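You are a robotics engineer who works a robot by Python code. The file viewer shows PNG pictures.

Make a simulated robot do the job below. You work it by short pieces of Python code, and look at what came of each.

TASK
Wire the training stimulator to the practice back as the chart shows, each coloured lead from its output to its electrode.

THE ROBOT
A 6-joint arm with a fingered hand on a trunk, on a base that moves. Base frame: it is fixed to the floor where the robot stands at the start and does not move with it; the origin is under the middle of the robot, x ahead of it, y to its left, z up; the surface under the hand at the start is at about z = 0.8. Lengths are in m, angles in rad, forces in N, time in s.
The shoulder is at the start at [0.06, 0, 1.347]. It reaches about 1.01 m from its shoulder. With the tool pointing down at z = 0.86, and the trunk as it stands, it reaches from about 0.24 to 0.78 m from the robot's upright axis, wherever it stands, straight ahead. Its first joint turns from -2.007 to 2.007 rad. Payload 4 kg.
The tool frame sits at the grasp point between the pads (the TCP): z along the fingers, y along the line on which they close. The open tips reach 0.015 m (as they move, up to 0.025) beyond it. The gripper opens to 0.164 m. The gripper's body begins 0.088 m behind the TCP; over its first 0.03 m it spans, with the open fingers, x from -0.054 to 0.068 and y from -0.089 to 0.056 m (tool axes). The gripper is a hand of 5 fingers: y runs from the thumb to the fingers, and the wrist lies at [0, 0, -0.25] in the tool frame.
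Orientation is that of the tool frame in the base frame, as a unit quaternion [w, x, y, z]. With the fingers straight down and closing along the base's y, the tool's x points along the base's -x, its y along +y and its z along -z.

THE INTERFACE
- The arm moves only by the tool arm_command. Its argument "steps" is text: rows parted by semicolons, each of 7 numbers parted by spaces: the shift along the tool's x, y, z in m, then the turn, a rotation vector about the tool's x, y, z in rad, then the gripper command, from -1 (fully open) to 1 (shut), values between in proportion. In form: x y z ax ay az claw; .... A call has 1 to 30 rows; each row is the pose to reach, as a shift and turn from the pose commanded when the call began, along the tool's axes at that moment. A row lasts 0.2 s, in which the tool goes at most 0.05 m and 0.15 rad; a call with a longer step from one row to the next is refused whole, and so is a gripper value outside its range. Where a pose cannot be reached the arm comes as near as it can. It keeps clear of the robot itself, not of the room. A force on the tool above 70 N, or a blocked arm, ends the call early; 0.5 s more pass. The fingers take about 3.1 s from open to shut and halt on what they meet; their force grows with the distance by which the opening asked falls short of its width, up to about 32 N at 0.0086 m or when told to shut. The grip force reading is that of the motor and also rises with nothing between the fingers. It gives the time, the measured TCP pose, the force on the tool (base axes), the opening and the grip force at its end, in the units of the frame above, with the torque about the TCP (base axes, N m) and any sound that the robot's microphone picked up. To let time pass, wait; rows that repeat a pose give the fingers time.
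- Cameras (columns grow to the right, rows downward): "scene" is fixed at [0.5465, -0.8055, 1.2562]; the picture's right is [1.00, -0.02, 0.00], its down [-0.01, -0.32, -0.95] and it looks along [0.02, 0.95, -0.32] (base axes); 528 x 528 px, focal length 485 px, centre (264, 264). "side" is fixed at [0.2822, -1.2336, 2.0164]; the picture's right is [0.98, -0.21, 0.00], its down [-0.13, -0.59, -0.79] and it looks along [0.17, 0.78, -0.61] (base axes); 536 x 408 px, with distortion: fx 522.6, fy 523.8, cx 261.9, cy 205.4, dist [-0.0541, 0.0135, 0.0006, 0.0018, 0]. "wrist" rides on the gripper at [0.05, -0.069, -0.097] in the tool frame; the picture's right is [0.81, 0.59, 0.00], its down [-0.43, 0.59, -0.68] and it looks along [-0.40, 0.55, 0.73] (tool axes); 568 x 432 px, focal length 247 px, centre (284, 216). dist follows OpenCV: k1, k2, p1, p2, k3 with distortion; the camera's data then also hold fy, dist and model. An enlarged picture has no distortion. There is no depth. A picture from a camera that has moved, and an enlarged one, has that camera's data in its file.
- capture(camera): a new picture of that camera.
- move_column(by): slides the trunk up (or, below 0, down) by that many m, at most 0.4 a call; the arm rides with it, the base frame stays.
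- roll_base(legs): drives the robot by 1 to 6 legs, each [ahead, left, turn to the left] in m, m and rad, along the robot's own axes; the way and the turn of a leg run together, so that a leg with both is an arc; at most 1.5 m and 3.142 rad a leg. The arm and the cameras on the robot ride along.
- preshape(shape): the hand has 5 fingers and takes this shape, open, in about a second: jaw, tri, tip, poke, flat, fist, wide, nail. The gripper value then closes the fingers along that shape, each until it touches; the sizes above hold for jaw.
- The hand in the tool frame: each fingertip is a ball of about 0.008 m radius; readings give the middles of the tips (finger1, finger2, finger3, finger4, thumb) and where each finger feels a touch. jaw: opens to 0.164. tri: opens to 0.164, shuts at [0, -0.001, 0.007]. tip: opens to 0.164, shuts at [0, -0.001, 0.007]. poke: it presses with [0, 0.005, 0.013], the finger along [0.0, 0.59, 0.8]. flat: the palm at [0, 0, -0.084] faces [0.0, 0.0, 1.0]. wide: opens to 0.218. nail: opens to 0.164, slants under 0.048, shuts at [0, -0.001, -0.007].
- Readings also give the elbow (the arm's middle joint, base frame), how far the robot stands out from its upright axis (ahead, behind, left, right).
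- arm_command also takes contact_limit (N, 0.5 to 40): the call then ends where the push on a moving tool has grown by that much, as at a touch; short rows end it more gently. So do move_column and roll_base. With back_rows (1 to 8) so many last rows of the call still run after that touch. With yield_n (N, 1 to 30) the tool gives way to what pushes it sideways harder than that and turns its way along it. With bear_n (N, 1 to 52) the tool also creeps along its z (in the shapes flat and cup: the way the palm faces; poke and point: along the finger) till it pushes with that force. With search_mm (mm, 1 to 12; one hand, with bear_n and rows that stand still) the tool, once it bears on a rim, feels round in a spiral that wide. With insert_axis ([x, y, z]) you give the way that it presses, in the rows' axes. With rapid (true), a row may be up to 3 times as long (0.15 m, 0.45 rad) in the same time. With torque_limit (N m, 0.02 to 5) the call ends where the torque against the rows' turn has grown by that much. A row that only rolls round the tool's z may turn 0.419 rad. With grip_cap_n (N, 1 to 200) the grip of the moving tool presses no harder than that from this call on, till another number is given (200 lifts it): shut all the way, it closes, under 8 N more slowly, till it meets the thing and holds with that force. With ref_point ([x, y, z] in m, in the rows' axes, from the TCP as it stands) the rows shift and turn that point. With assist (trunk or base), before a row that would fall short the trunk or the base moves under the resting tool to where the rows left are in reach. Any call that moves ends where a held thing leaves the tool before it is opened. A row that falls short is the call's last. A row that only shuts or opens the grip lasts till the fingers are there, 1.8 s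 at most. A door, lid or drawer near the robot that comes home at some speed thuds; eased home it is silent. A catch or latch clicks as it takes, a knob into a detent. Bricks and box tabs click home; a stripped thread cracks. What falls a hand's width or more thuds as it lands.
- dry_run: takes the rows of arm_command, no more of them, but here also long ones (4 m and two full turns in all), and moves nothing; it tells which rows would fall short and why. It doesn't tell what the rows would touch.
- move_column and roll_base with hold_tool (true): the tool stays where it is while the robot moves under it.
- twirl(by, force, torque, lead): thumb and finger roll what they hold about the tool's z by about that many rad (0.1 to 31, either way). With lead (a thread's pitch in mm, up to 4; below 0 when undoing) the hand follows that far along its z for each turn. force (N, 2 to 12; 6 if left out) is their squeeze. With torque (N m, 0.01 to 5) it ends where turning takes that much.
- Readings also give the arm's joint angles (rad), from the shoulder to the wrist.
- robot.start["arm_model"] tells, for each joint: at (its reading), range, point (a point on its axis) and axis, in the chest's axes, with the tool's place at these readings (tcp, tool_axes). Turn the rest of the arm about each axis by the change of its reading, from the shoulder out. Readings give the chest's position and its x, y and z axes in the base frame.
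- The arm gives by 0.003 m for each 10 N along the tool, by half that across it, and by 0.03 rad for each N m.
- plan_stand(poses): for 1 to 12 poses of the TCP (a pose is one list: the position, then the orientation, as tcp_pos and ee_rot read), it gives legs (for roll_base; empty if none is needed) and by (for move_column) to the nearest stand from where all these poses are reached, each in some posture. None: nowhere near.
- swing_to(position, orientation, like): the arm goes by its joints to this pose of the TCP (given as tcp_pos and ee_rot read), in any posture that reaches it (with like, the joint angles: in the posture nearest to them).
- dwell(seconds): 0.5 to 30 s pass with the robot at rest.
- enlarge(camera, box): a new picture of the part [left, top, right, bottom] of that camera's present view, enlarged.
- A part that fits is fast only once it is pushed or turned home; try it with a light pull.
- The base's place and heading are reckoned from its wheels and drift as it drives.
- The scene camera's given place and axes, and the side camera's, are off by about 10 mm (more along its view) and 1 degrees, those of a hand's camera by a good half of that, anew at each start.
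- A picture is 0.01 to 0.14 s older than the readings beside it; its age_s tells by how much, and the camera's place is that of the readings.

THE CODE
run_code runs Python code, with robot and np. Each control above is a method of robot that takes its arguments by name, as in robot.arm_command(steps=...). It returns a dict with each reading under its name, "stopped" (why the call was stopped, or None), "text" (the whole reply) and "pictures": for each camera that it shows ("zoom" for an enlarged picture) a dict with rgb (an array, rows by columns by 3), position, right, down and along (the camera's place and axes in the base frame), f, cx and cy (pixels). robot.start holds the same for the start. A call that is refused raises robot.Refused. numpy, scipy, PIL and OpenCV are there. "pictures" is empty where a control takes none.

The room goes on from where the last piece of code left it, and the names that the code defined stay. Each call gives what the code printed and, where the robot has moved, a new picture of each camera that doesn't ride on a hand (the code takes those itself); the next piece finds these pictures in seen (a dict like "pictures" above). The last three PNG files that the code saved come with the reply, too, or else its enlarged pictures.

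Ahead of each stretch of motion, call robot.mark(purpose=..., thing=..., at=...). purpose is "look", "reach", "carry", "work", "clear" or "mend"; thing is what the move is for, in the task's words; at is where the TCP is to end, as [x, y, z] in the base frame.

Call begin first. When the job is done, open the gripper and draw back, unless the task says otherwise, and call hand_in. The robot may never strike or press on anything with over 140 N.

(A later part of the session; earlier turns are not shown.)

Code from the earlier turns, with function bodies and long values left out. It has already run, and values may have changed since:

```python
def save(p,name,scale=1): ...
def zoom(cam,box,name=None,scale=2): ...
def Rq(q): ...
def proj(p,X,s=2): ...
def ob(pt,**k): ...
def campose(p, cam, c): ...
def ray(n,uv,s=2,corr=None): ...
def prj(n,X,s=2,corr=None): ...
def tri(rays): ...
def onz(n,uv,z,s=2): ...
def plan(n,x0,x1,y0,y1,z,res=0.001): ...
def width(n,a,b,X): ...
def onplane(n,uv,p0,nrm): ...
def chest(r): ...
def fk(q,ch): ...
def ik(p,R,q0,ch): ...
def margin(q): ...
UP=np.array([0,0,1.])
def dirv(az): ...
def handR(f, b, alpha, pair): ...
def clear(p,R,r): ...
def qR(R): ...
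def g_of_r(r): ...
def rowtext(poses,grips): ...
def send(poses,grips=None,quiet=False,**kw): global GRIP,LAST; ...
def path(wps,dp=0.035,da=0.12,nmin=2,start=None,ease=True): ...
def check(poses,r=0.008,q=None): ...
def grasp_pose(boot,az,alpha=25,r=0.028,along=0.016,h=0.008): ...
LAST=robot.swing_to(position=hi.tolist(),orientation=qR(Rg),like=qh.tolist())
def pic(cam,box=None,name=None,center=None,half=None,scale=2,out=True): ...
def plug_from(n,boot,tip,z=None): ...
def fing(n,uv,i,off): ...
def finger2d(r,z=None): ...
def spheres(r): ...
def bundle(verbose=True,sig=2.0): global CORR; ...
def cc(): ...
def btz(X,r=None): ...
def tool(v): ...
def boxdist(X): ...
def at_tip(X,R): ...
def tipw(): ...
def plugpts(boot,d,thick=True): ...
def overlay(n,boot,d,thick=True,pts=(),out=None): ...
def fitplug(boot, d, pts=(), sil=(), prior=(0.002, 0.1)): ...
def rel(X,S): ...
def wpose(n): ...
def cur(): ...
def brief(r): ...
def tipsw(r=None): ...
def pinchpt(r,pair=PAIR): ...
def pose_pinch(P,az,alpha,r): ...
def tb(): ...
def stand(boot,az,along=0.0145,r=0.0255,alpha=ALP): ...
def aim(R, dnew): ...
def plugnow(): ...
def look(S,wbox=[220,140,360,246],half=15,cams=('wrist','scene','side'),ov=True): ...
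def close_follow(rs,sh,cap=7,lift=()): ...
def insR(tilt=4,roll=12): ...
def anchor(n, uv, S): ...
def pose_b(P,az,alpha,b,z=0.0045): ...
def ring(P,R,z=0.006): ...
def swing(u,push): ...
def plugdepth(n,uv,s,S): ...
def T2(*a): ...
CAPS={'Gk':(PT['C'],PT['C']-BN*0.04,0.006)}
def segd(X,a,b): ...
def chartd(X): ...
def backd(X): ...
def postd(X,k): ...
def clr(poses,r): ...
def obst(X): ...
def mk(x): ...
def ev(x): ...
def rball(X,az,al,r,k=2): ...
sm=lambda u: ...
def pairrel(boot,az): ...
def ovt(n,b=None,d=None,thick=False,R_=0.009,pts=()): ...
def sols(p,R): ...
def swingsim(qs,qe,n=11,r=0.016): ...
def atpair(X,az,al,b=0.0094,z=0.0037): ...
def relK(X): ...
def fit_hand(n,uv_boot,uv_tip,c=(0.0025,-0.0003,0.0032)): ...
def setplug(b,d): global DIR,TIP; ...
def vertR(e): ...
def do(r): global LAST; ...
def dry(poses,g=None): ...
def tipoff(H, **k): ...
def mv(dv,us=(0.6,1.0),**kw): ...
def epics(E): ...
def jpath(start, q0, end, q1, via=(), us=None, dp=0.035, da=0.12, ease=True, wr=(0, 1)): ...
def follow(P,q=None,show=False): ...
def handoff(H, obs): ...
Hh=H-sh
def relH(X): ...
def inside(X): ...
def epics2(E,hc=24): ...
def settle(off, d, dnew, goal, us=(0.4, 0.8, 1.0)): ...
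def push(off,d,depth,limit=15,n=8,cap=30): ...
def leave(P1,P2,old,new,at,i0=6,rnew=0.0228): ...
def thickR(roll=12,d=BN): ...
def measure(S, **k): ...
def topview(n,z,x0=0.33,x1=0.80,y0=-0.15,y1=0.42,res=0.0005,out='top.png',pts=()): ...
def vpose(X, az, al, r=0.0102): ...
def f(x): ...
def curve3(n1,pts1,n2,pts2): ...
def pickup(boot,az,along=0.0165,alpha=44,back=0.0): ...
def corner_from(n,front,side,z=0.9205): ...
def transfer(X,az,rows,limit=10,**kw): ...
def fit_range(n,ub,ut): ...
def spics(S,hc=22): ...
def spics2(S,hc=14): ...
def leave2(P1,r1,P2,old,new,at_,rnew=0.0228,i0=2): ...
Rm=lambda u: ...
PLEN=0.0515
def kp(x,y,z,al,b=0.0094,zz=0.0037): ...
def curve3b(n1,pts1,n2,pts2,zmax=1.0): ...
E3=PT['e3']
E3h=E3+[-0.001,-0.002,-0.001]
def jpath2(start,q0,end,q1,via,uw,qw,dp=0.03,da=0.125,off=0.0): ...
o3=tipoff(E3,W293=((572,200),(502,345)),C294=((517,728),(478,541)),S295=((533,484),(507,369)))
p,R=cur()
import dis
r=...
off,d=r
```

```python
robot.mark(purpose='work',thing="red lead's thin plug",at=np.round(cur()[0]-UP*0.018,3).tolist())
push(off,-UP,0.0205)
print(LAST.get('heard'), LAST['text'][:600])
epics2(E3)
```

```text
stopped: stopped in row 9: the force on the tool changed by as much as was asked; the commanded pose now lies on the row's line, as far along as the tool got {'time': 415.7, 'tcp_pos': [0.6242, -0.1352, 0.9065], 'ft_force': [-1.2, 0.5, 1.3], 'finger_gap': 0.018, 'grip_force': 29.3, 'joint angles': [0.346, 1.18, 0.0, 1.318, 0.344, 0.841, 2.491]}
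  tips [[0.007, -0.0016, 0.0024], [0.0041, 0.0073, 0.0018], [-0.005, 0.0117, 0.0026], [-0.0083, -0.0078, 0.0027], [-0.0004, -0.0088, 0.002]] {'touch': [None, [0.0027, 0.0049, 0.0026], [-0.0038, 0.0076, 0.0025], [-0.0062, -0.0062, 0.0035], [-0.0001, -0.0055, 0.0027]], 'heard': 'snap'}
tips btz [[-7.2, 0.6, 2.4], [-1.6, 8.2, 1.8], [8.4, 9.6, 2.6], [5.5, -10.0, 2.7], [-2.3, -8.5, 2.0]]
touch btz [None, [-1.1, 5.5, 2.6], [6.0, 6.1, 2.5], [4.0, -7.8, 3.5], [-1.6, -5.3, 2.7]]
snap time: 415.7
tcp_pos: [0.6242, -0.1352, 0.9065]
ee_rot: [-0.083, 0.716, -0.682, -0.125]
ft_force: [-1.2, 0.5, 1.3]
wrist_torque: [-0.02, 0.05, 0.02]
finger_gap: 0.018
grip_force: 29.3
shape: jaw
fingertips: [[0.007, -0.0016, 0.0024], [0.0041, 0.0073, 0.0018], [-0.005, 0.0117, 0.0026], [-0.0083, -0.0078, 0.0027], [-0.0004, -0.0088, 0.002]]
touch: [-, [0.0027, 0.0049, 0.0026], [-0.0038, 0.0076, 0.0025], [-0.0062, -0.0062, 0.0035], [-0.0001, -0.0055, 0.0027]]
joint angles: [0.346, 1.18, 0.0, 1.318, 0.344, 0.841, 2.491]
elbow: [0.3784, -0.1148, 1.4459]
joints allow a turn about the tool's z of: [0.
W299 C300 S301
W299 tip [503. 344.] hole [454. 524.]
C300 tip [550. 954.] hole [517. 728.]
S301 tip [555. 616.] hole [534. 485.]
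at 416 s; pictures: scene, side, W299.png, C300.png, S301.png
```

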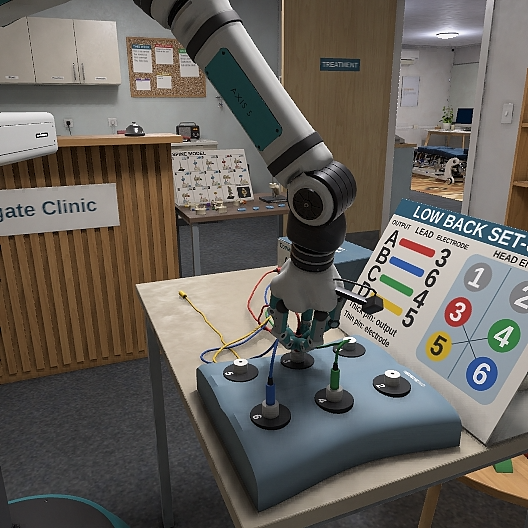

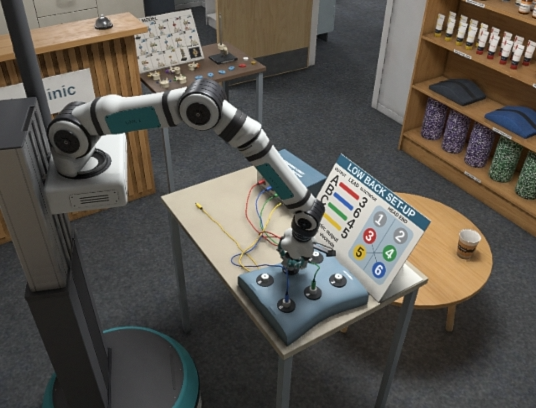

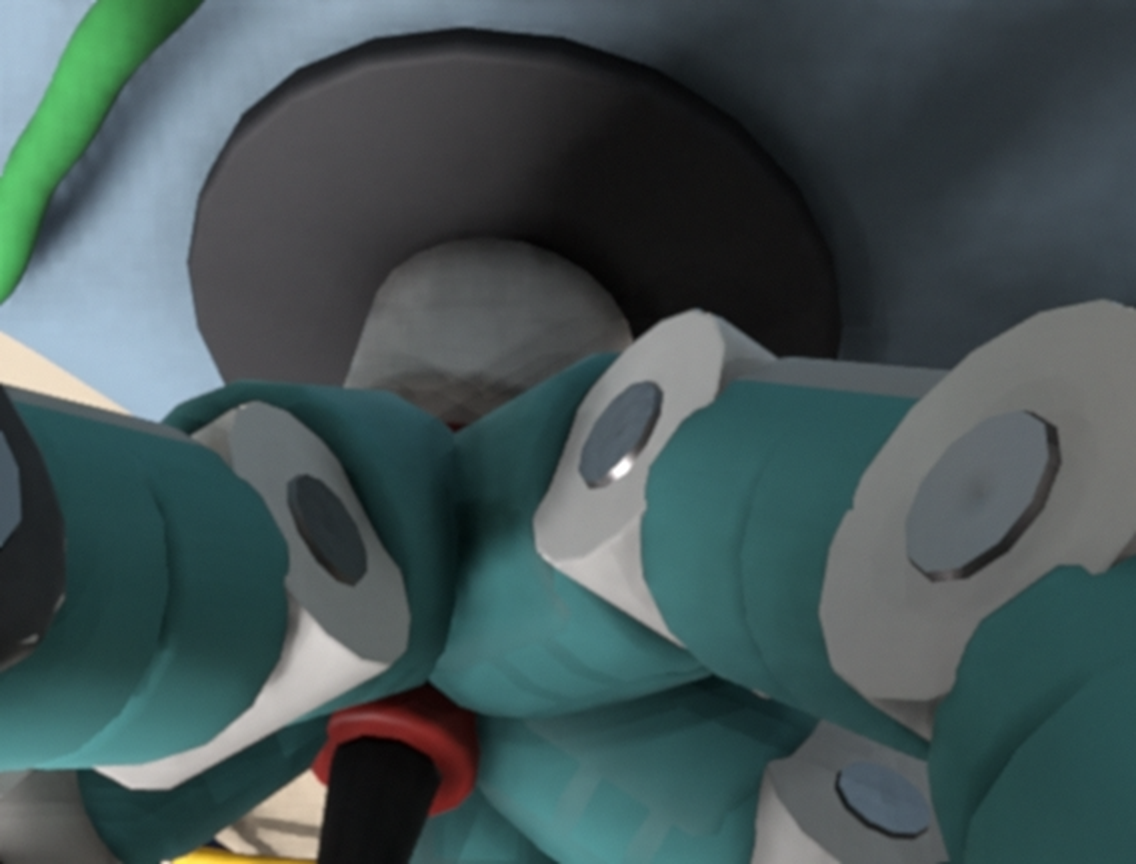

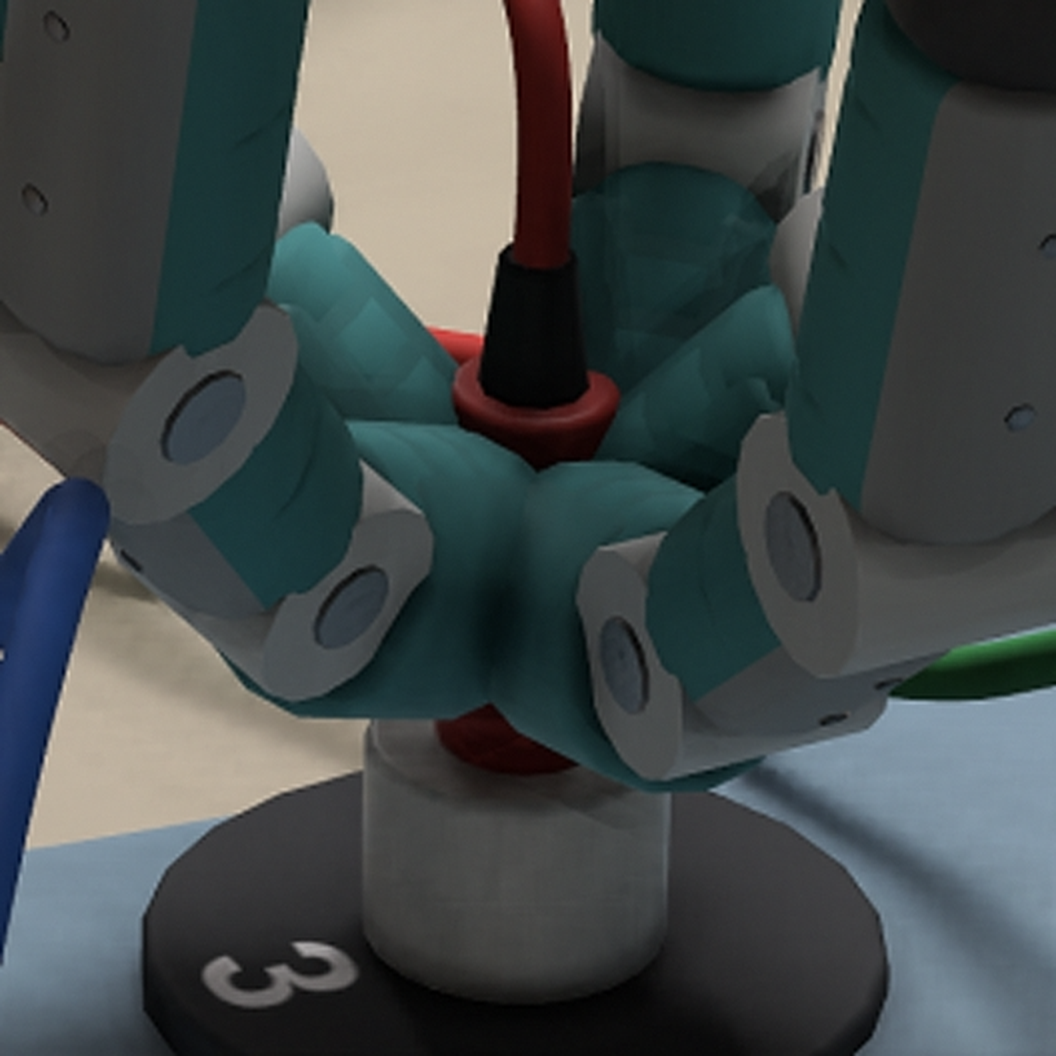

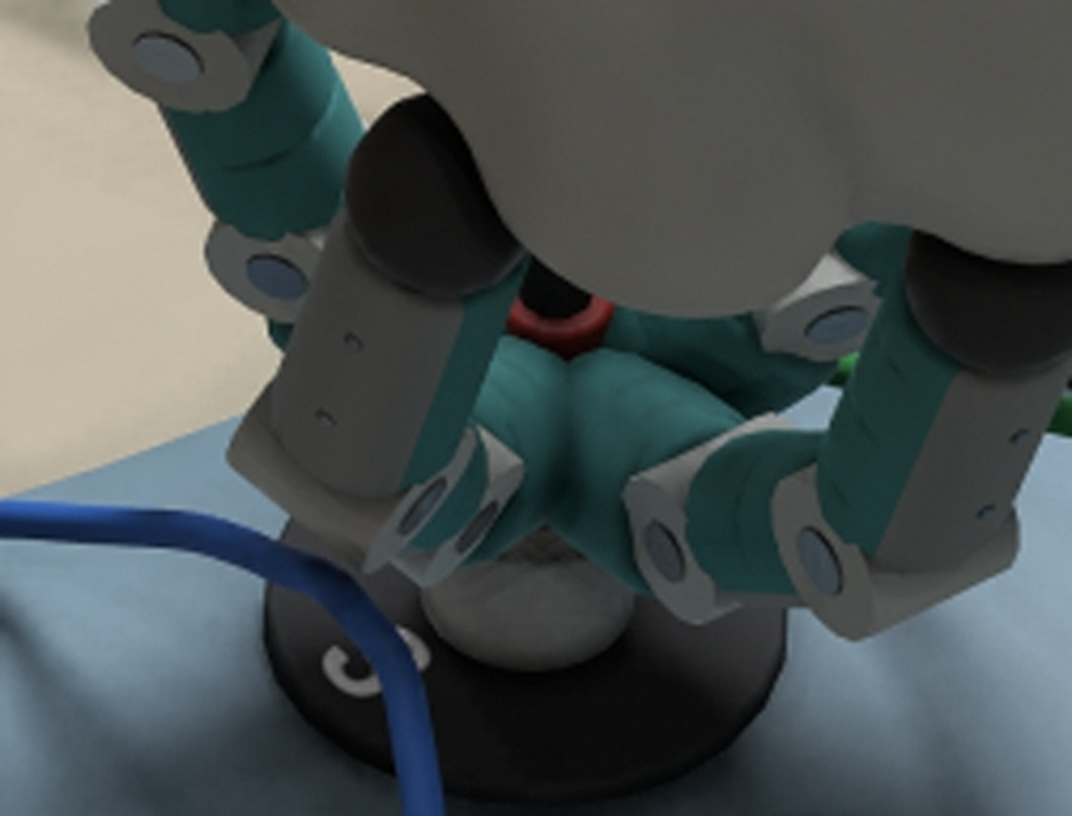

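```python
robot.mark(purpose='work',thing="red lead's thin plug",at=np.round(cur()[0]+UP*0.003,3).tolist())
mv([0,0,0.003],us=(0.6,1,1,1)); print(LAST.get('heard'),LAST['ft_force'])
pic('scene',center=E3+UP*0.015,half=24)
pic('scene',center=np.array([0.39,0.31,0.806]),half=24)
pic('side',center=np.array([0.39,0.31,0.806]),half=20)
```

```text
stopped: None {'time': 417.0, 'tcp_pos': [0.6239, -0.1351, 0.907], 'ft_force': [-0.5, -0.6, -5.5], 'finger_gap': 0.0175, 'grip_force': 29.8, 'joint angles': [0.346, 1.175, 0.0, 1.326, 0.346, 0.836, 2.487]}
  tips [[0.007, -0.0016, 0.0024], [0.0041, 0.0073, 0.0018], [-0.0047, 0.0108, 0.0039], [-0.0095, -0.008, 0.0032], [-0.0001, -0.0094, 0.0031]] {'mean force': [-0.22, 0.36, -4.8], 'touch': [None, [0.0027, 0.005, 0.0032], [-0.0041, 0.0073, 0.0032], [-0.0055, -0.0048, 0.0027], [0.0002, -0.0053, 0.0028]]}
None [-0.5, -0.6, -5.5]
at 417 s; pictures: scene, side, C302.png, C303.png, S304.png
```

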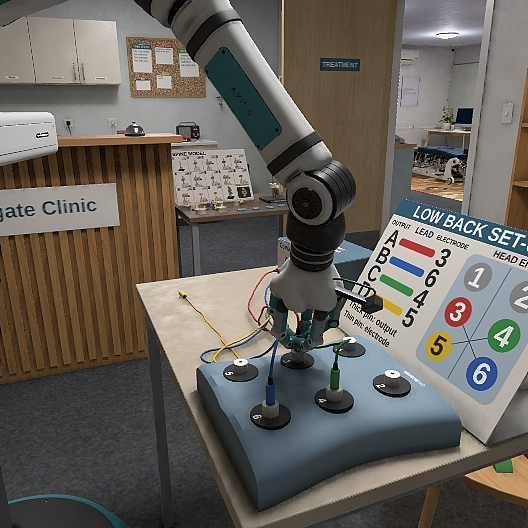

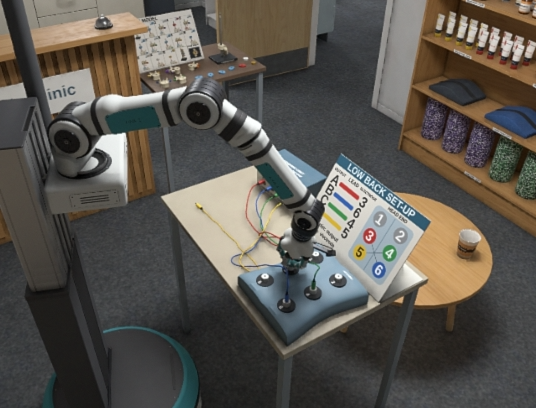

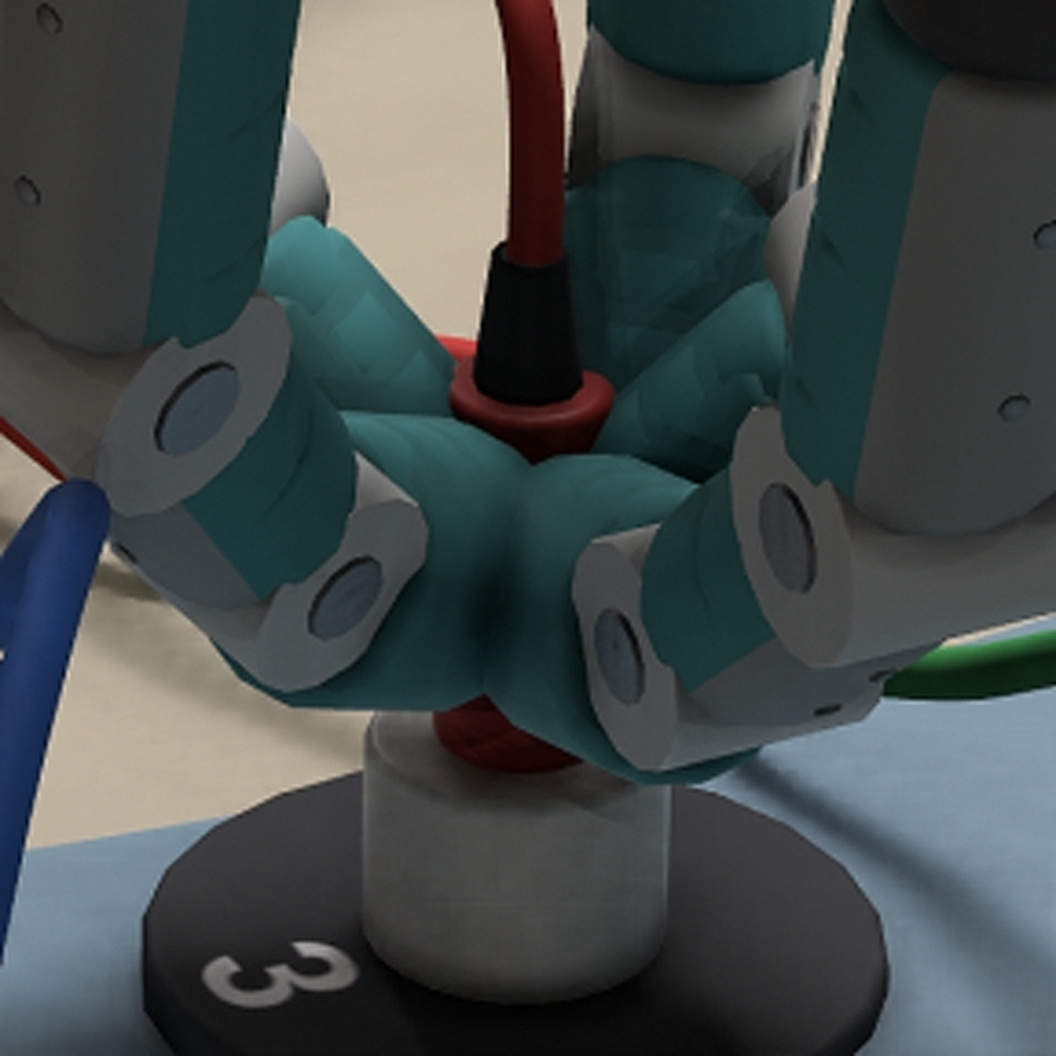

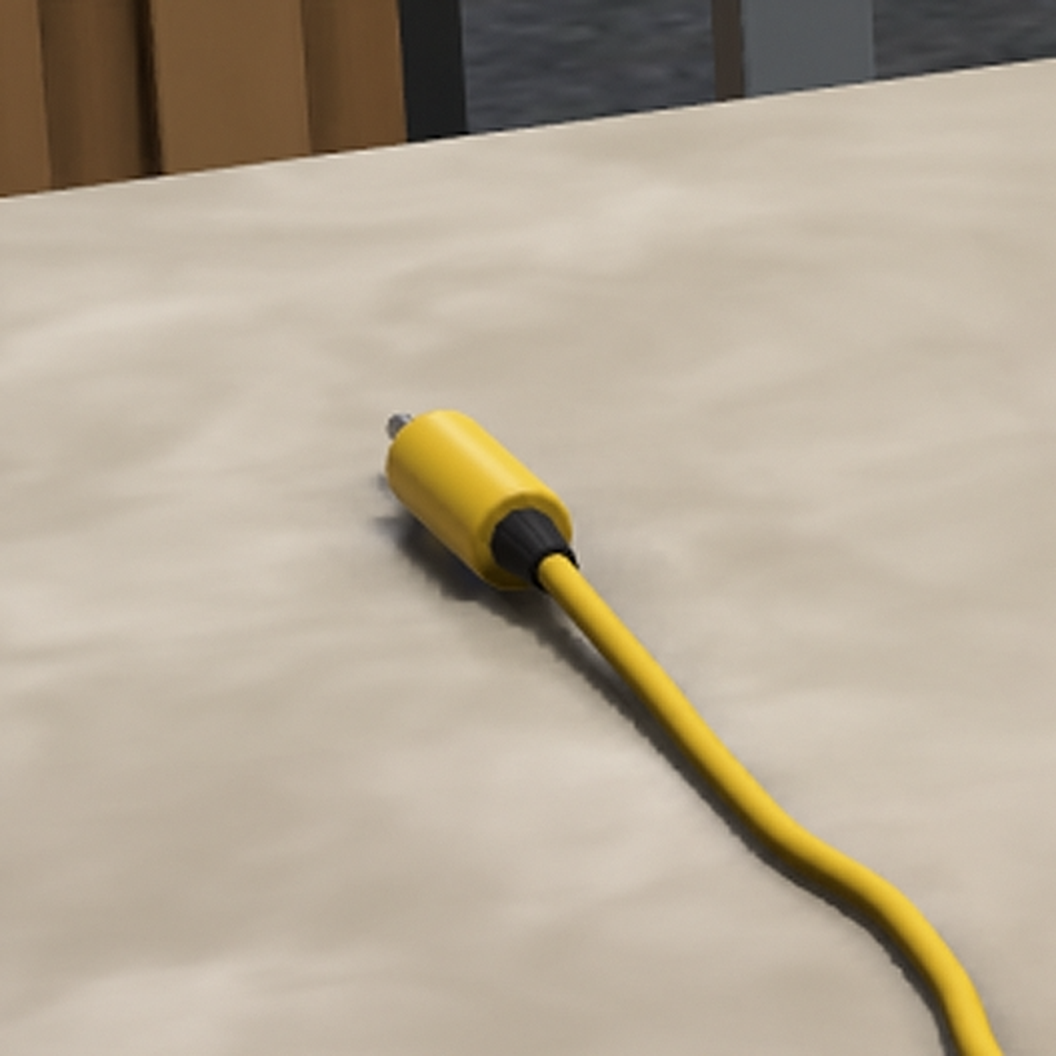

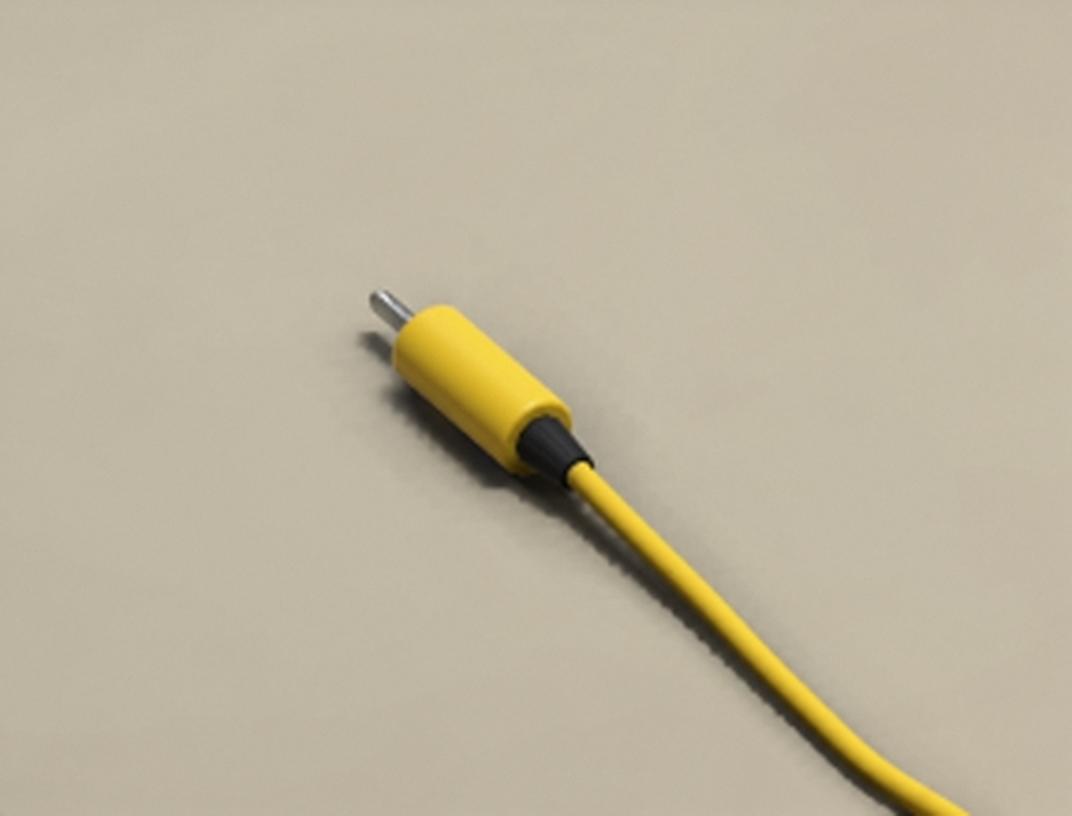

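```python
print(plug_from('C303',(557,572),(396,423)))
print(plug_from('S304',(580,473),(376,296)))
pic('scene',box=[190,230,390,430])
pic('side',box=[200,160,360,282])
pic('wrist')
for nm in ['P1','r1','P2']:
    if nm in globals(): 
        v=globals()[nm]; print(nm,len(v), v if nm=='r1' else [np.round(p,4).tolist() for p,R in v][:12])
dis.dis(leave2)
```

```text
(array([0.39513781, 0.2939673 , 0.806     ]), np.float64(116.97663701483246), np.float64(0.05253502711527469))
(array([0.39537324, 0.29340217, 0.806     ]), np.float64(117.20075209830516), np.float64(0.05156933718112312))
P1 5 [[0.6926, 0.2206, 0.8572], [0.6885, 0.2186, 0.8572], [0.6808, 0.2138, 0.8612], [0.6709, 0.209, 0.8702], [0.6619, 0.2047, 0.8892]]
r1 5 [0.0165, 0.021, 0.0245, 0.025, 0.025]
P2 21 [[0.6541, 0.2072, 0.9009], [0.6406, 0.2136, 0.9191], [0.6244, 0.2241, 0.925], [0.6097, 0.2391, 0.925], [0.5962, 0.2567, 0.925], [0.5834, 0.275, 0.925], [0.5711, 0.2928, 0.925], [0.5591, 0.3091, 0.925], [0.5471, 0.3232, 0.9249], [0.535, 0.3365, 0.9233], [0.523, 0.3493, 0.92], [0.5113, 0.3615, 0.9154]]
   1            RESUME                   0

   2            LOAD_GLOBAL              0 (robot)
                LOAD_ATTR                3 (mark + NULL|self)
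                LOAD_CONST               1 ('clear')
                LOAD_FAST_LOAD_FAST     48 (old, P1)
                LOAD_CONST               2 (-1)
                BINARY_SUBSCR
                LOAD_CONST               3 (0)
                BINARY_SUBSCR
                LOAD_ATTR                5 (round + NULL|self)
                LOAD_CONST               4 (3)
                CALL                     1
                LOAD_ATTR                7 (tolist + NULL|self)
                CALL                     0
                LOAD_CONST               5 (('purpose', 'thing', 'at'))
                CALL_KW                  3
                POP_TOP

   3            LOAD_GLOBAL              9 (send + NULL)
                LOAD_FAST_LOAD_FAST      1 (P1, r1)
                GET_ITER
                LOAD_FAST_AND_CLEAR      8 (r)
                SWAP                     2
        L1:     BUILD_LIST               0
                SWAP                     2
                GET_ITER
        L2:     FOR_ITER                14 (to L3)
                STORE_FAST               8 (r)
                LOAD_GLOBAL             11 (g_of_r + NULL)
                LOAD_FAST                8 (r)
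                CALL                     1
                LIST_APPEND              2
                JUMP_BACKWARD           16 (to L2)
        L3:     END_FOR
                POP_TOP
        L4:     SWAP                     2
                STORE_FAST               8 (r)
                LOAD_CONST               6 (200)
                LOAD_CONST               7 (('grip_cap_n',))
                CALL_KW                  3
                POP_TOP

   4            LOAD_GLOBAL             12 (LAST)
                LOAD_CONST               8 ('stopped')
                BINARY_SUBSCR
                TO_BOOL
                POP_JUMP_IF_FALSE        1 (to L5)
                RETURN_CONST             0 (None)

   5    L5:     LOAD_GLOBAL              0 (robot)
                LOAD_ATTR                3 (mark + NULL|self)
                LOAD_CONST               9 ('reach')
                LOAD_FAST                4 (new)
                LOAD_GLOBAL             14 (np)
                LOAD_ATTR                5 (round + NULL|self)
                LOAD_FAST                5 (at_)
                LOAD_CONST               4 (3)
                CALL                     2
                LOAD_ATTR                7 (tolist + NULL|self)
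                CALL                     0
                LOAD_CONST               5 (('purpose', 'thing', 'at'))
                CALL_KW                  3
                POP_TOP

   6            LOAD_GLOBAL             14 (np)
                LOAD_ATTR               17 (interp + NULL|self)
                LOAD_GLOBAL             14 (np)
                LOAD_ATTR               19 (arange + NULL|self)
                LOAD_GLOBAL             21 (len + NULL)
                LOAD_FAST                2 (P2)
                CALL                     1
                CALL                     1
                LOAD_FAST_LOAD_FAST    119 (i0, i0)
                LOAD_CONST              10 (2)
                BINARY_OP                0 (+)
                BUILD_LIST               2
                LOAD_FAST                1 (r1)
                LOAD_CONST               2 (-1)
                BINARY_SUBSCR
                LOAD_FAST                6 (rnew)
                BUILD_LIST               2
                CALL                     3
                STORE_FAST               9 (rs)
                LOAD_GLOBAL              9 (send + NULL)
                LOAD_FAST_LOAD_FAST     41 (P2, rs)
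                GET_ITER
                LOAD_FAST_AND_CLEAR      8 (r)
                SWAP                     2
        L6:     BUILD_LIST               0
                SWAP                     2
                GET_ITER
        L7:     FOR_ITER                14 (to L8)
                STORE_FAST               8 (r)
                LOAD_GLOBAL             11 (g_of_r + NULL)
                LOAD_FAST                8 (r)
                CALL                     1
                LIST_APPEND              2
                JUMP_BACKWARD           16 (to L7)
        L8:     END_FOR
                POP_TOP
        L9:     SWAP                     2
                STORE_FAST               8 (r)
                CALL                     2
                POP_TOP
                RETURN_CONST             0 (None)

  --   L10:     SWAP                     2
                POP_TOP

   3            SWAP                     2
                STORE_FAST               8 (r)
                RERAISE                  0

  --   L11:     SWAP                     2
                POP_TOP

   6            SWAP                     2
                STORE_FAST               8 (r)
                RERAISE                  0
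ExceptionTable:
  L1 to L4 -> L10 [5]
  L6 to L9 -> L11 [5]
at 417 s; pictures: C305.png, S306.png, W307.png
```

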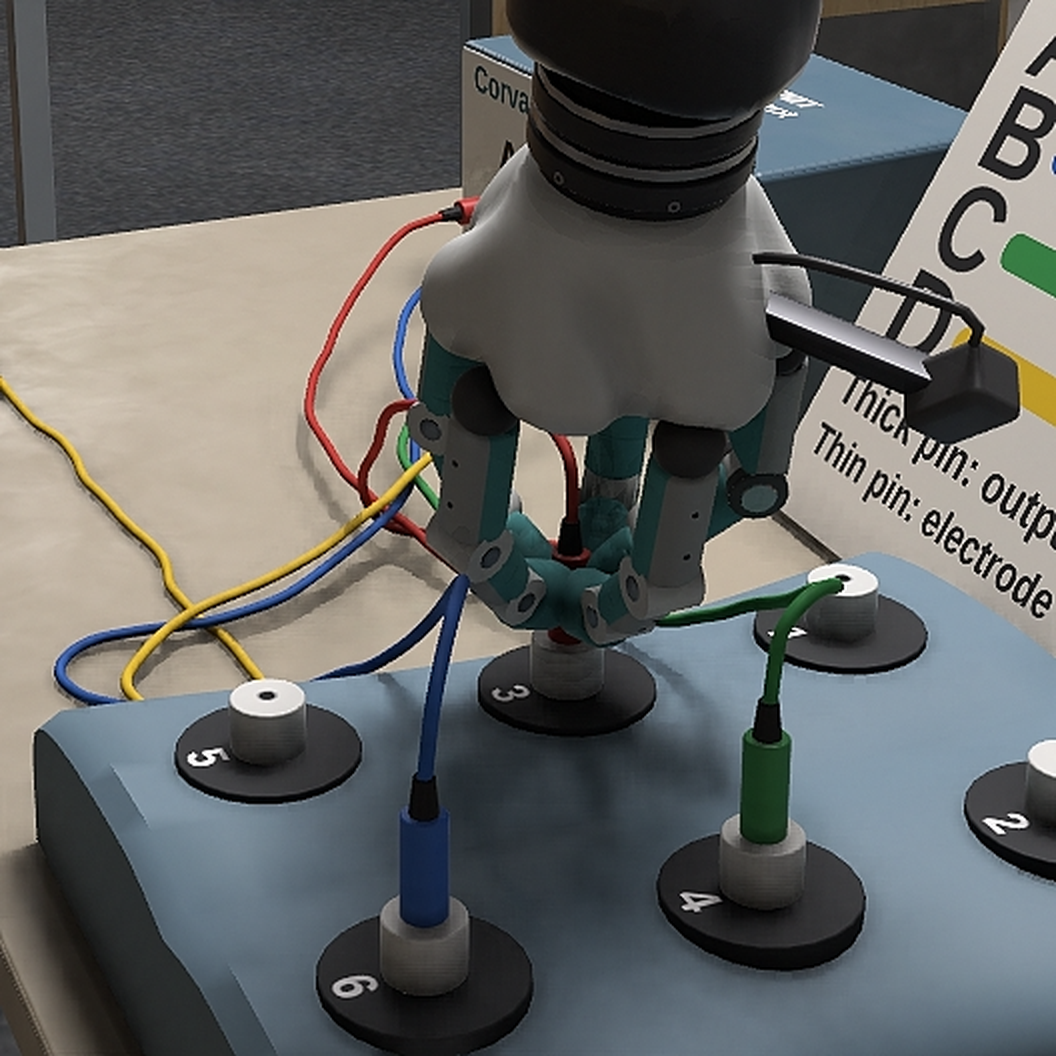

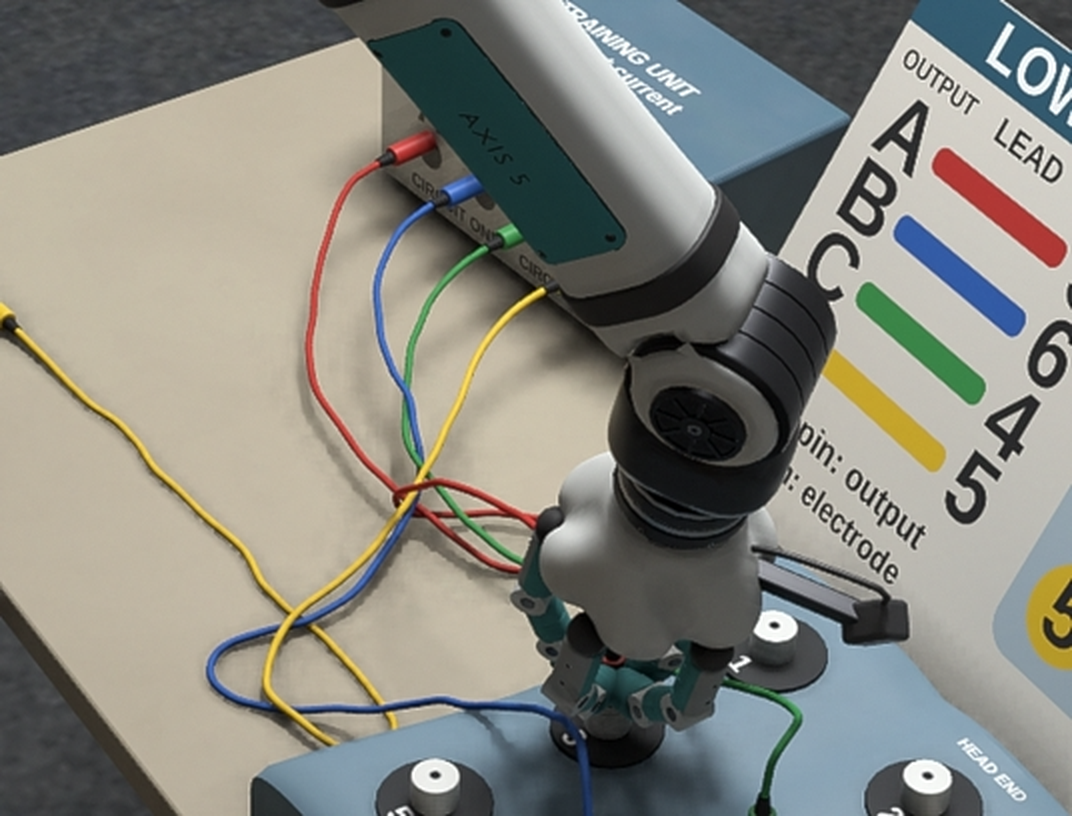

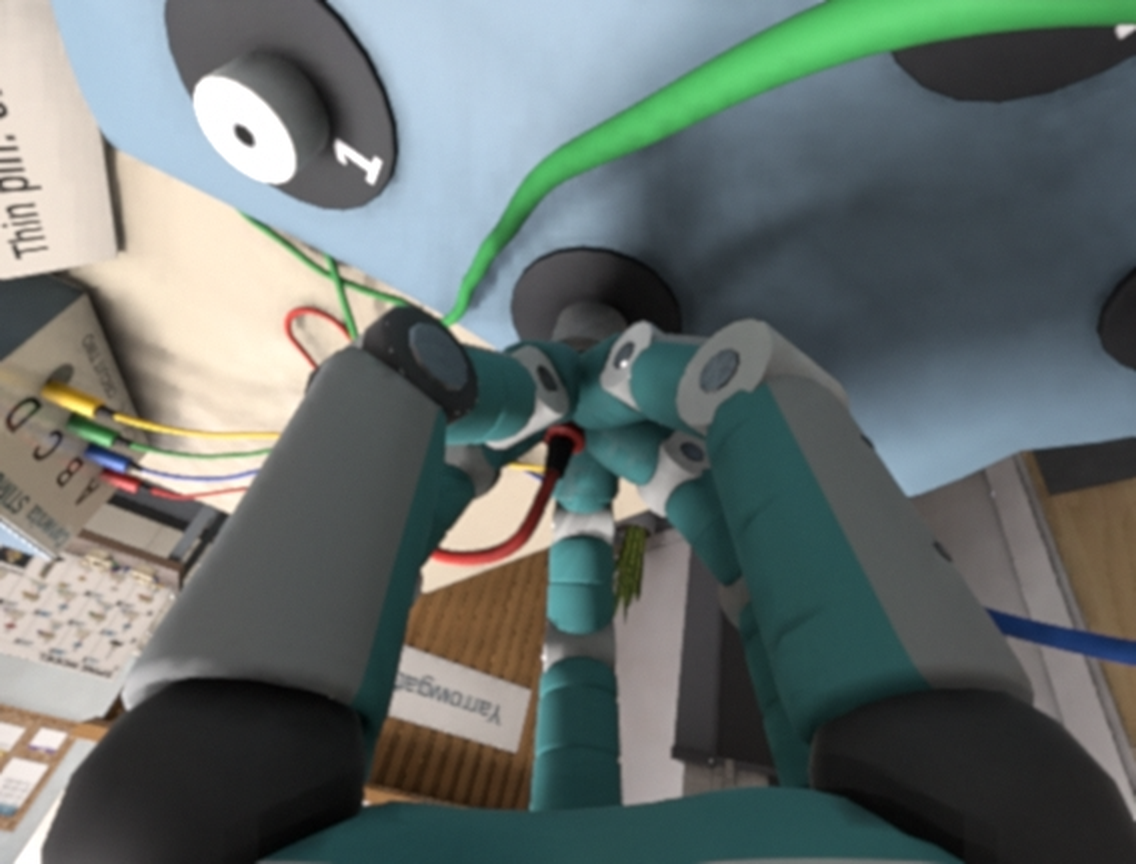

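```python
bootY=np.array([0.3953,0.2937,0.806]); azY=117.1
uvs=[(14,327),(120,425),(165,478),(240,545),(270,595),(305,622),(380,690),(393,722),(330,745),(268,690),(275,640),(300,605),(380,540),(430,470)]
pts=np.array([onz('S306',uv,0.803) for uv in uvs]); print(np.round(pts,3)); print(np.round(np.cumsum(np.linalg.norm(np.diff(pts,axis=0),axis=1)),3))
print('blue',np.round([onz('S306',uv,0.803) for uv in [(300,620),(212,665),(270,706),(385,708)]],3))
for al in (44,50):
    hvY=stand(bootY,azY,along=0.0165,r=0.0228,alpha=al)
    print(al,np.round(hvY[0],3),[np.round(s,2).tolist() for s in sols(*hvY)])
CAPS.pop('Yn',None)
CAPS['Rn']=[E3.copy(),E3+UP*0.04,0.006]
for A in (0,-20,-40,-55,-70,-85):
    print('A',A)
    ps=[]
    for (x,y,al) in [(-15,22,54),(-15,4.5,45),(-16,-1,31)]:
        ps.append(atpair(Hh+dirv(A)*x*1e-3+UP*y*1e-3,A,al))
        print('   ',al,[np.round(s,2).tolist() for s in sols(*ps[-1])])
    clr(ps,0.014)
    v=at_tip(Hh+UP*0.012,vertR(A+180)); print('   vert',[np.round(s,2).tolist() for s in sols(*v)]); clr([v,(v[0]-UP*0.024,v[1])],0.011)
```

```text
[[ 0.394  0.301  0.803]
 [ 0.44   0.205  0.803]
 [ 0.457  0.157  0.803]
 [ 0.487  0.097  0.803]
 [ 0.496  0.056  0.803]
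 [ 0.51   0.033  0.803]
 [ 0.537 -0.022  0.803]
 [ 0.539 -0.045  0.803]
 [ 0.506 -0.055  0.803]
 [ 0.483 -0.012  0.803]
 [ 0.493  0.023  0.803]
 [ 0.51   0.046  0.803]
 [ 0.559  0.087  0.803]
 [ 0.597  0.137  0.803]]
[0.106 0.158 0.225 0.266 0.293 0.355 0.378 0.413 0.462 0.498 0.527 0.591
 0.653]
blue [[ 0.508  0.035  0.803]
 [ 0.459  0.011  0.803]
 [ 0.482 -0.023  0.803]
 [ 0.537 -0.035  0.803]]
44 [0.384 0.316 0.827] [[-0.38, 1.32, 0.0, 1.71, -1.78, -0.82, 2.04], [-0.38, 1.32, 0.0, 1.71, 1.37, 0.82, -1.1]]
50 [0.383 0.317 0.826] [[-0.42, 1.27, 0.0, 1.75, -1.76, -0.71, 2.06], [-0.42, 1.27, 0.0, 1.76, 1.38, 0.71, -1.08]]
A 0
    54 [[0.47, 0.95, 0.0, 2.18, -0.47, -0.62, 1.89], [0.47, 0.95, 0.0, 2.18, 2.67, 0.62, -1.25]]
    45 [[0.51, 1.07, 0.0, 2.17, -0.46, -0.88, 1.82], [0.51, 1.07, 0.0, 2.17, 2.68, 0.88, -1.33]]
    31 [[0.58, 1.24, 0.0, 2.13, -0.52, -1.23, 1.75], [0.58, 1.24, 0.0, 2.13, 2.62, 1.23, -1.39]]
{'back': (np.float64(6.8), 2), 'e5': (np.float64(-2.9), 1)}
   vert [[0.31, 1.03, 0.0, 1.54, 3.09, -0.85, -1.53], [0.31, 1.03, 0.0, 1.54, -0.05, 0.85, 1.61]]
{'back': (np.float64(29.3), 1), 'e5': (np.float64(7.3), 1), 'ba1': (np.float64(20.7), 1), 'ba2': (np.float64(12.8), 1), 'ba3': (np.float64(3.5), 1), 'ba4': (np.float64(6.9), 1)}
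A -20
    54 [[0.31, 0.95, 0.0, 2.21, 0.04, -0.65, 1.88], [0.31, 0.95, 0.0, 2.21, -3.1, 0.65, -1.26]]
    45 [[0.31, 1.08, 0.0, 2.21, 0.04, -0.93, 1.89], [0.31, 1.08, 0.0, 2.21, -3.11, 0.93, -1.25]]
    31 [[0.31, 1.25, 0.0, 2.18, 0.04, -1.32, 1.89], [0.31, 1.25, 0.0, 2.18, -3.1, 1.32, -1.25]]
{'back': (np.float64(6.8), 2), 'e5': (np.float64(-3.3), 1)}
   vert [[0.35, 1.03, 0.0, 1.55, -3.08, -0.85, -1.31], [0.35, 1.03, 0.0, 1.55, 0.06, 0.85, 1.83]]
{'back': (np.float64(29.3), 1), 'e5': (np.float64(7.3), 1), 'ba1': (np.float64(26.5), 1), 'ba2': (np.float64(5.5), 1), 'ba3': (np.float64(-2.4), 1), 'ba4': (np.float64(13.8), 1)}
A -40
    54 [[0.17, 0.95, 0.0, 2.17, 0.55, -0.61, 1.86], [0.16, 0.95, 0.0, 2.17, -2.59, 0.61, -1.28]]
    45 [[0.12, 1.07, 0.0, 2.16, 0.54, -0.87, 1.95], [0.12, 1.07, 0.0, 2.16, -2.6, 0.87, -1.19]]
    31 [[0.04, 1.24, 0.0, 2.12, 0.59, -1.21, 2.02], [0.04, 1.24, 0.0, 2.12, -2.55, 1.21, -1.12]]
{'back': (np.float64(6.8), 2), 'e5': (np.float64(-3.7), 1), 'ba4': (np.float64(28.7), 1)}
   vert [[0.39, 1.02, 0.0, 1.58, -2.96, -0.81, -1.1], [0.39, 1.02, 0.0, 1.58, 0.18, 0.81, 2.04]]
{'back': (np.float64(29.3), 1), 'e5': (np.float64(7.3), 1), 'ba1': (np.float64(18.8), 1), 'ba2': (np.float64(0.9), 1), 'ba3': (np.float64(0.5), 1), 'ba4': (np.float64(17.2), 1)}
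A -55
    54 [[0.08, 0.96, 0.0, 2.1, 0.97, -0.58, 1.77], [0.08, 0.96, 0.0, 2.1, -2.17, 0.58, -1.37]]
    45 [[0.02, 1.08, 0.0, 2.07, 0.94, -0.79, 1.9], [0.01, 1.08, 0.0, 2.07, -2.2, 0.79, -1.25]]
    31 [[-0.08, 1.23, 0.0, 2.02, 0.99, -1.09, 1.99], [-0.08, 1.23, 0.0, 2.02, -2.15, 1.09, -1.16]]
{'back': (np.float64(6.8), 2), 'e5': (np.float64(-3.9), 1), 'ba4': (np.float64(23.6), 1)}
   vert [[0.42, 1.0, 0.0, 1.62, -2.87, -0.76, -0.95], [0.42, 1.0, 0.0, 1.62, 0.27, 0.76, 2.19]]
{'back': (np.float64(29.3), 1), 'e5': (np.float64(7.3), 1), 'ba1': (np.float64(13.4), 1), 'ba2': (np.float64(7.4), 1), 'ba3': (np.float64(11.5), 1), 'ba4': (np.float64(15.2), 1)}
A -70
    54 [[0.03, 0.98, 0.0, 2.0, 1.41, -0.59, 1.61], [0.03, 0.98, 0.0, 2.0, -1.73, 0.59, -1.53]]
    45 [[-0.04, 1.1, 0.0, 1.95, 1.36, -0.76, 1.76], [-0.04, 1.1, 0.0, 1.95, -1.79, 0.76, -1.39]]
    31 [[-0.14, 1.24, 0.0, 1.87, 1.38, -1.03, 1.85], [-0.14, 1.24, 0.0, 1.87, -1.76, 1.03, -1.29]]
{'back': (np.float64(6.8), 2), 'e5': (np.float64(-4.0), 1), 'ba3': (np.float64(23.6), 1), 'ba4': (np.float64(18.2), 1), 'ba5': (np.float64(23.3), 2)}
   vert [[0.45, 0.98, 0.0, 1.68, -2.77, -0.69, -0.8], [0.45, 0.98, 0.0, 1.68, 0.37, 0.69, 2.34]]
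{'back': (np.float64(29.3), 1), 'e5': (np.float64(7.3), 1), 'ba1': (np.float64(20.3), 1), 'ba2': (np.float64(16.2), 1), 'ba3': (np.float64(10.3), 1), 'ba4': (np.float64(17.0), 1)}
A -85
    54 [[0.01, 1.02, 0.0, 1.87, 1.81, -0.65, 1.47], [0.01, 1.02, 0.0, 1.87, -1.33, 0.65, -1.67]]
    45 [[-0.06, 1.13, 0.0, 1.81, 1.75, -0.8, 1.6], [-0.06, 1.13, 0.0, 1.81, -1.4, 0.8, -1.54]]
    31 [[-0.15, 1.27, 0.0, 1.69, 1.73, -1.05, 1.69], [-0.15, 1.27, 0.0, 1.69, -1.41, 1.05, -1.46]]
{'back': (np.float64(6.8), 2), 'e5': (np.float64(-4.0), 1), 'ba3': (np.float64(17.1), 1), 'ba4': (np.float64(10.4), 2), 'ba5': (np.float64(10.4), 2)}
   vert [[0.46, 0.95, 0.0, 1.74, -2.66, -0.61, -0.66], [0.47, 0.95, 0.0, 1.74, 0.48, 0.61, 2.48]]
{'back': (np.float64(29.3), 1), 'e5': (np.float64(7.4), 1), 'ba0': (np.float64(27.1), 1), 'ba1': (np.float64(25.9), 1), 'ba2': (np.float64(10.2), 1), 'ba3': (np.float64(8.9), 1), 'ba4': (np.float64(21.2), 1)}
at 417 s; pictures: none, as the robot has not moved
```

```python
p,R=cur()
P1=[(p+UP*z,R) for z in (-0.001,0.0,0.010,0.028,0.050)]
r1=[0.0165,0.021,0.0245,0.025,0.025]
print(np.round(p,4)); clr(P1,r1)
hvY=stand(bootY,azY,along=0.0165,r=0.0228,alpha=50); hvY=(hvY[0]+UP*0.016,hvY[1])
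qa=sols(*P1[-1])[1]; qb=sols(*hvY)[0]; print(qa,qb)
viaY=[np.array([0.615,-0.115,0.985]),np.array([0.52,0.06,0.975]),np.array([0.41,0.27,0.895])]
plans=[]
for uw,qw in [([0.25,0.45],[(0.30,0.25,2.40),(0.10,-0.30,2.35)]),([0.25,0.45],[(0.20,0.25,2.35),(0.0,-0.30,2.25)]),([0.3,0.5],[(0.15,0.2,2.3),(-0.1,-0.35,2.25)])]:
    P2=jpath2(P1[-1],qa,hvY,qb,viaY,uw,qw,dp=0.04,da=0.135)
    print(len(P2)); follow(P2,q=qa,show=(len(plans)==0)); clr(P2,0.025)
    plans.append(P2)
    if len(P2)+1<=30: dry(P1[-1:]+P2)
```

```text
[ 0.6247 -0.1361  0.9054]
{'back': (np.float64(24.4), 1), 'e3': (np.float64(5.8), 0), 'Gn': (np.float64(29.3), 2), 'ba2': (np.float64(9.7), 1), 'ba3': (np.float64(-2.0), 1), 'ba4': (np.float64(1.6), 1), 'ga0': (np.float64(29.3), 2), 'ga1': (np.float64(25.7), 0), 'ga2': (np.float64(23.5), 2), 'ga3': (np.float64(7.1), 1), 'ga4': (np.float64(7.5), 1), 'Rn': (np.float64(-1.7), 0)}
[0.33892321 1.06929232 0.         1.38478789 0.33354999 0.87709875
 2.51334466] [-0.4242556   1.22689024  0.          1.79072399 -1.76633113 -0.71023297
  2.07692474]
28
[ 0.621 -0.128  0.971] [0.32 1.   0.   1.47 0.33 0.81 2.5 ]
[ 0.612 -0.109  0.985] [0.28 0.9  0.   1.62 0.33 0.68 2.47]
[ 0.596 -0.079  0.984] [0.21 0.82 0.   1.78 0.32 0.5  2.44]
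[ 0.579 -0.047  0.983] [0.13 0.76 0.   1.92 0.31 0.34 2.41]
[ 0.562 -0.017  0.981] [0.05 0.72 0.   2.04 0.29 0.18 2.39]
[0.549 0.008 0.979] [-0.02  0.7   0.    2.13  0.26  0.04  2.38]
[0.536 0.03  0.978] [-0.08  0.69  0.    2.2   0.22 -0.09  2.37]
[0.524 0.052 0.976] [-0.14  0.69  0.    2.26  0.16 -0.21  2.36]
[0.512 0.074 0.973] [-0.19  0.69  0.    2.31  0.1  -0.3   2.35]
[0.501 0.097 0.969] [-0.23  0.7   0.    2.33  0.03 -0.36  2.33]
[0.49  0.118 0.964] [-0.27  0.72  0.    2.35 -0.06 -0.41  2.32]
[0.479 0.138 0.958] [-0.29  0.74  0.    2.35 -0.15 -0.45  2.3 ]
[0.469 0.157 0.952] [-0.31  0.77  0.    2.35 -0.24 -0.49  2.29]
[0.46  0.175 0.945] [-0.32  0.8   0.    2.35 -0.35 -0.53  2.27]
[0.451 0.192 0.938] [-0.33  0.83  0.    2.33 -0.46 -0.56  2.26]
[0.443 0.208 0.93 ] [-0.33  0.87  0.    2.31 -0.57 -0.59  2.24]
[0.435 0.223 0.923] [-0.34  0.9   0.    2.28 -0.68 -0.62  2.22]
[0.428 0.237 0.915] [-0.34  0.94  0.    2.25 -0.8  -0.64  2.21]
[0.421 0.25  0.908] [-0.34  0.97  0.    2.21 -0.92 -0.66  2.19]
[0.415 0.261 0.901] [-0.34  1.01  0.    2.16 -1.03 -0.67  2.17]
[0.409 0.272 0.894] [-0.34  1.04  0.    2.12 -1.14 -0.68  2.16]
[0.404 0.281 0.886] [-0.35  1.07  0.    2.07 -1.25 -0.69  2.14]
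[0.399 0.29  0.878] [-0.36  1.11  0.    2.01 -1.36 -0.7   2.13]
[0.395 0.297 0.869] [-0.37  1.14  0.    1.96 -1.47 -0.7   2.12]
[0.391 0.304 0.86 ] [-0.38  1.17  0.    1.9  -1.57 -0.71  2.1 ]
[0.387 0.311 0.851] [-0.4   1.2   0.    1.85 -1.67 -0.71  2.09]
[0.384 0.315 0.845] [-0.42  1.22  0.    1.81 -1.73 -0.71  2.08]
[0.383 0.317 0.842] [-0.42  1.23  0.    1.79 -1.77 -0.71  2.08]
rows 28 margin 0.21 step 0.18 [-0.42  1.23  0.    1.79 -1.77 -0.71  2.08]
{'table': (np.float64(16.8), 27), 'Rn': (np.float64(26.4), 0)}
would fall short: row 28, 29 (row 28: joint 6 at its end (1 is at the shoulder); short by 0.006 m and 4.677 rad; another posture of the arm reaches the last pose; with assist the robot looks for a place from which the rows are in reach)
fingertips at the last pose, as now bent (base frame): [[0.381, 0.325, 0.846], [0.391, 0.325, 0.842], [0.393, 0.32, 0.835], [0.376, 0.312, 0.837], [0.374, 0.319, 0.842]]
28
rows 28 margin 0.21 step 0.14 [-0.42  1.23  0.    1.79 -1.77 -0.71  2.08]
{'table': (np.float64(16.8), 27), 'Rn': (np.float64(26.2), 0)}
would fall short: row 28, 29 (row 28: joint 6 at its end (1 is at the shoulder); short by 0.006 m and 4.677 rad; another posture of the arm reaches the last pose; with assist the robot looks for a place from which the rows are in reach)
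fingertips at the last pose, as now bent (base frame): [[0.381, 0.325, 0.846], [0.391, 0.325, 0.842], [0.393, 0.32, 0.835], [0.376, 0.312, 0.837], [0.374, 0.319, 0.842]]
27
rows 27 margin 0.22 step 0.14 [-0.42  1.23  0.    1.79 -1.77 -0.71  2.08]
{'table': (np.float64(16.8), 26), 'Rn': (np.float64(26.5), 0)}
would fall short: row 27, 28 (row 27: joint 6 at its end (1 is at the shoulder); short by 0.007 m and 4.677 rad; another posture of the arm reaches the last pose; with assist the robot looks for a place from which the rows are in reach)
fingertips at the last pose, as now bent (base frame): [[0.381, 0.325, 0.846], [0.391, 0.325, 0.842], [0.393, 0.32, 0.835], [0.376, 0.312, 0.837], [0.374, 0.319, 0.842]]
at 417 s; pictures: scene, side
```

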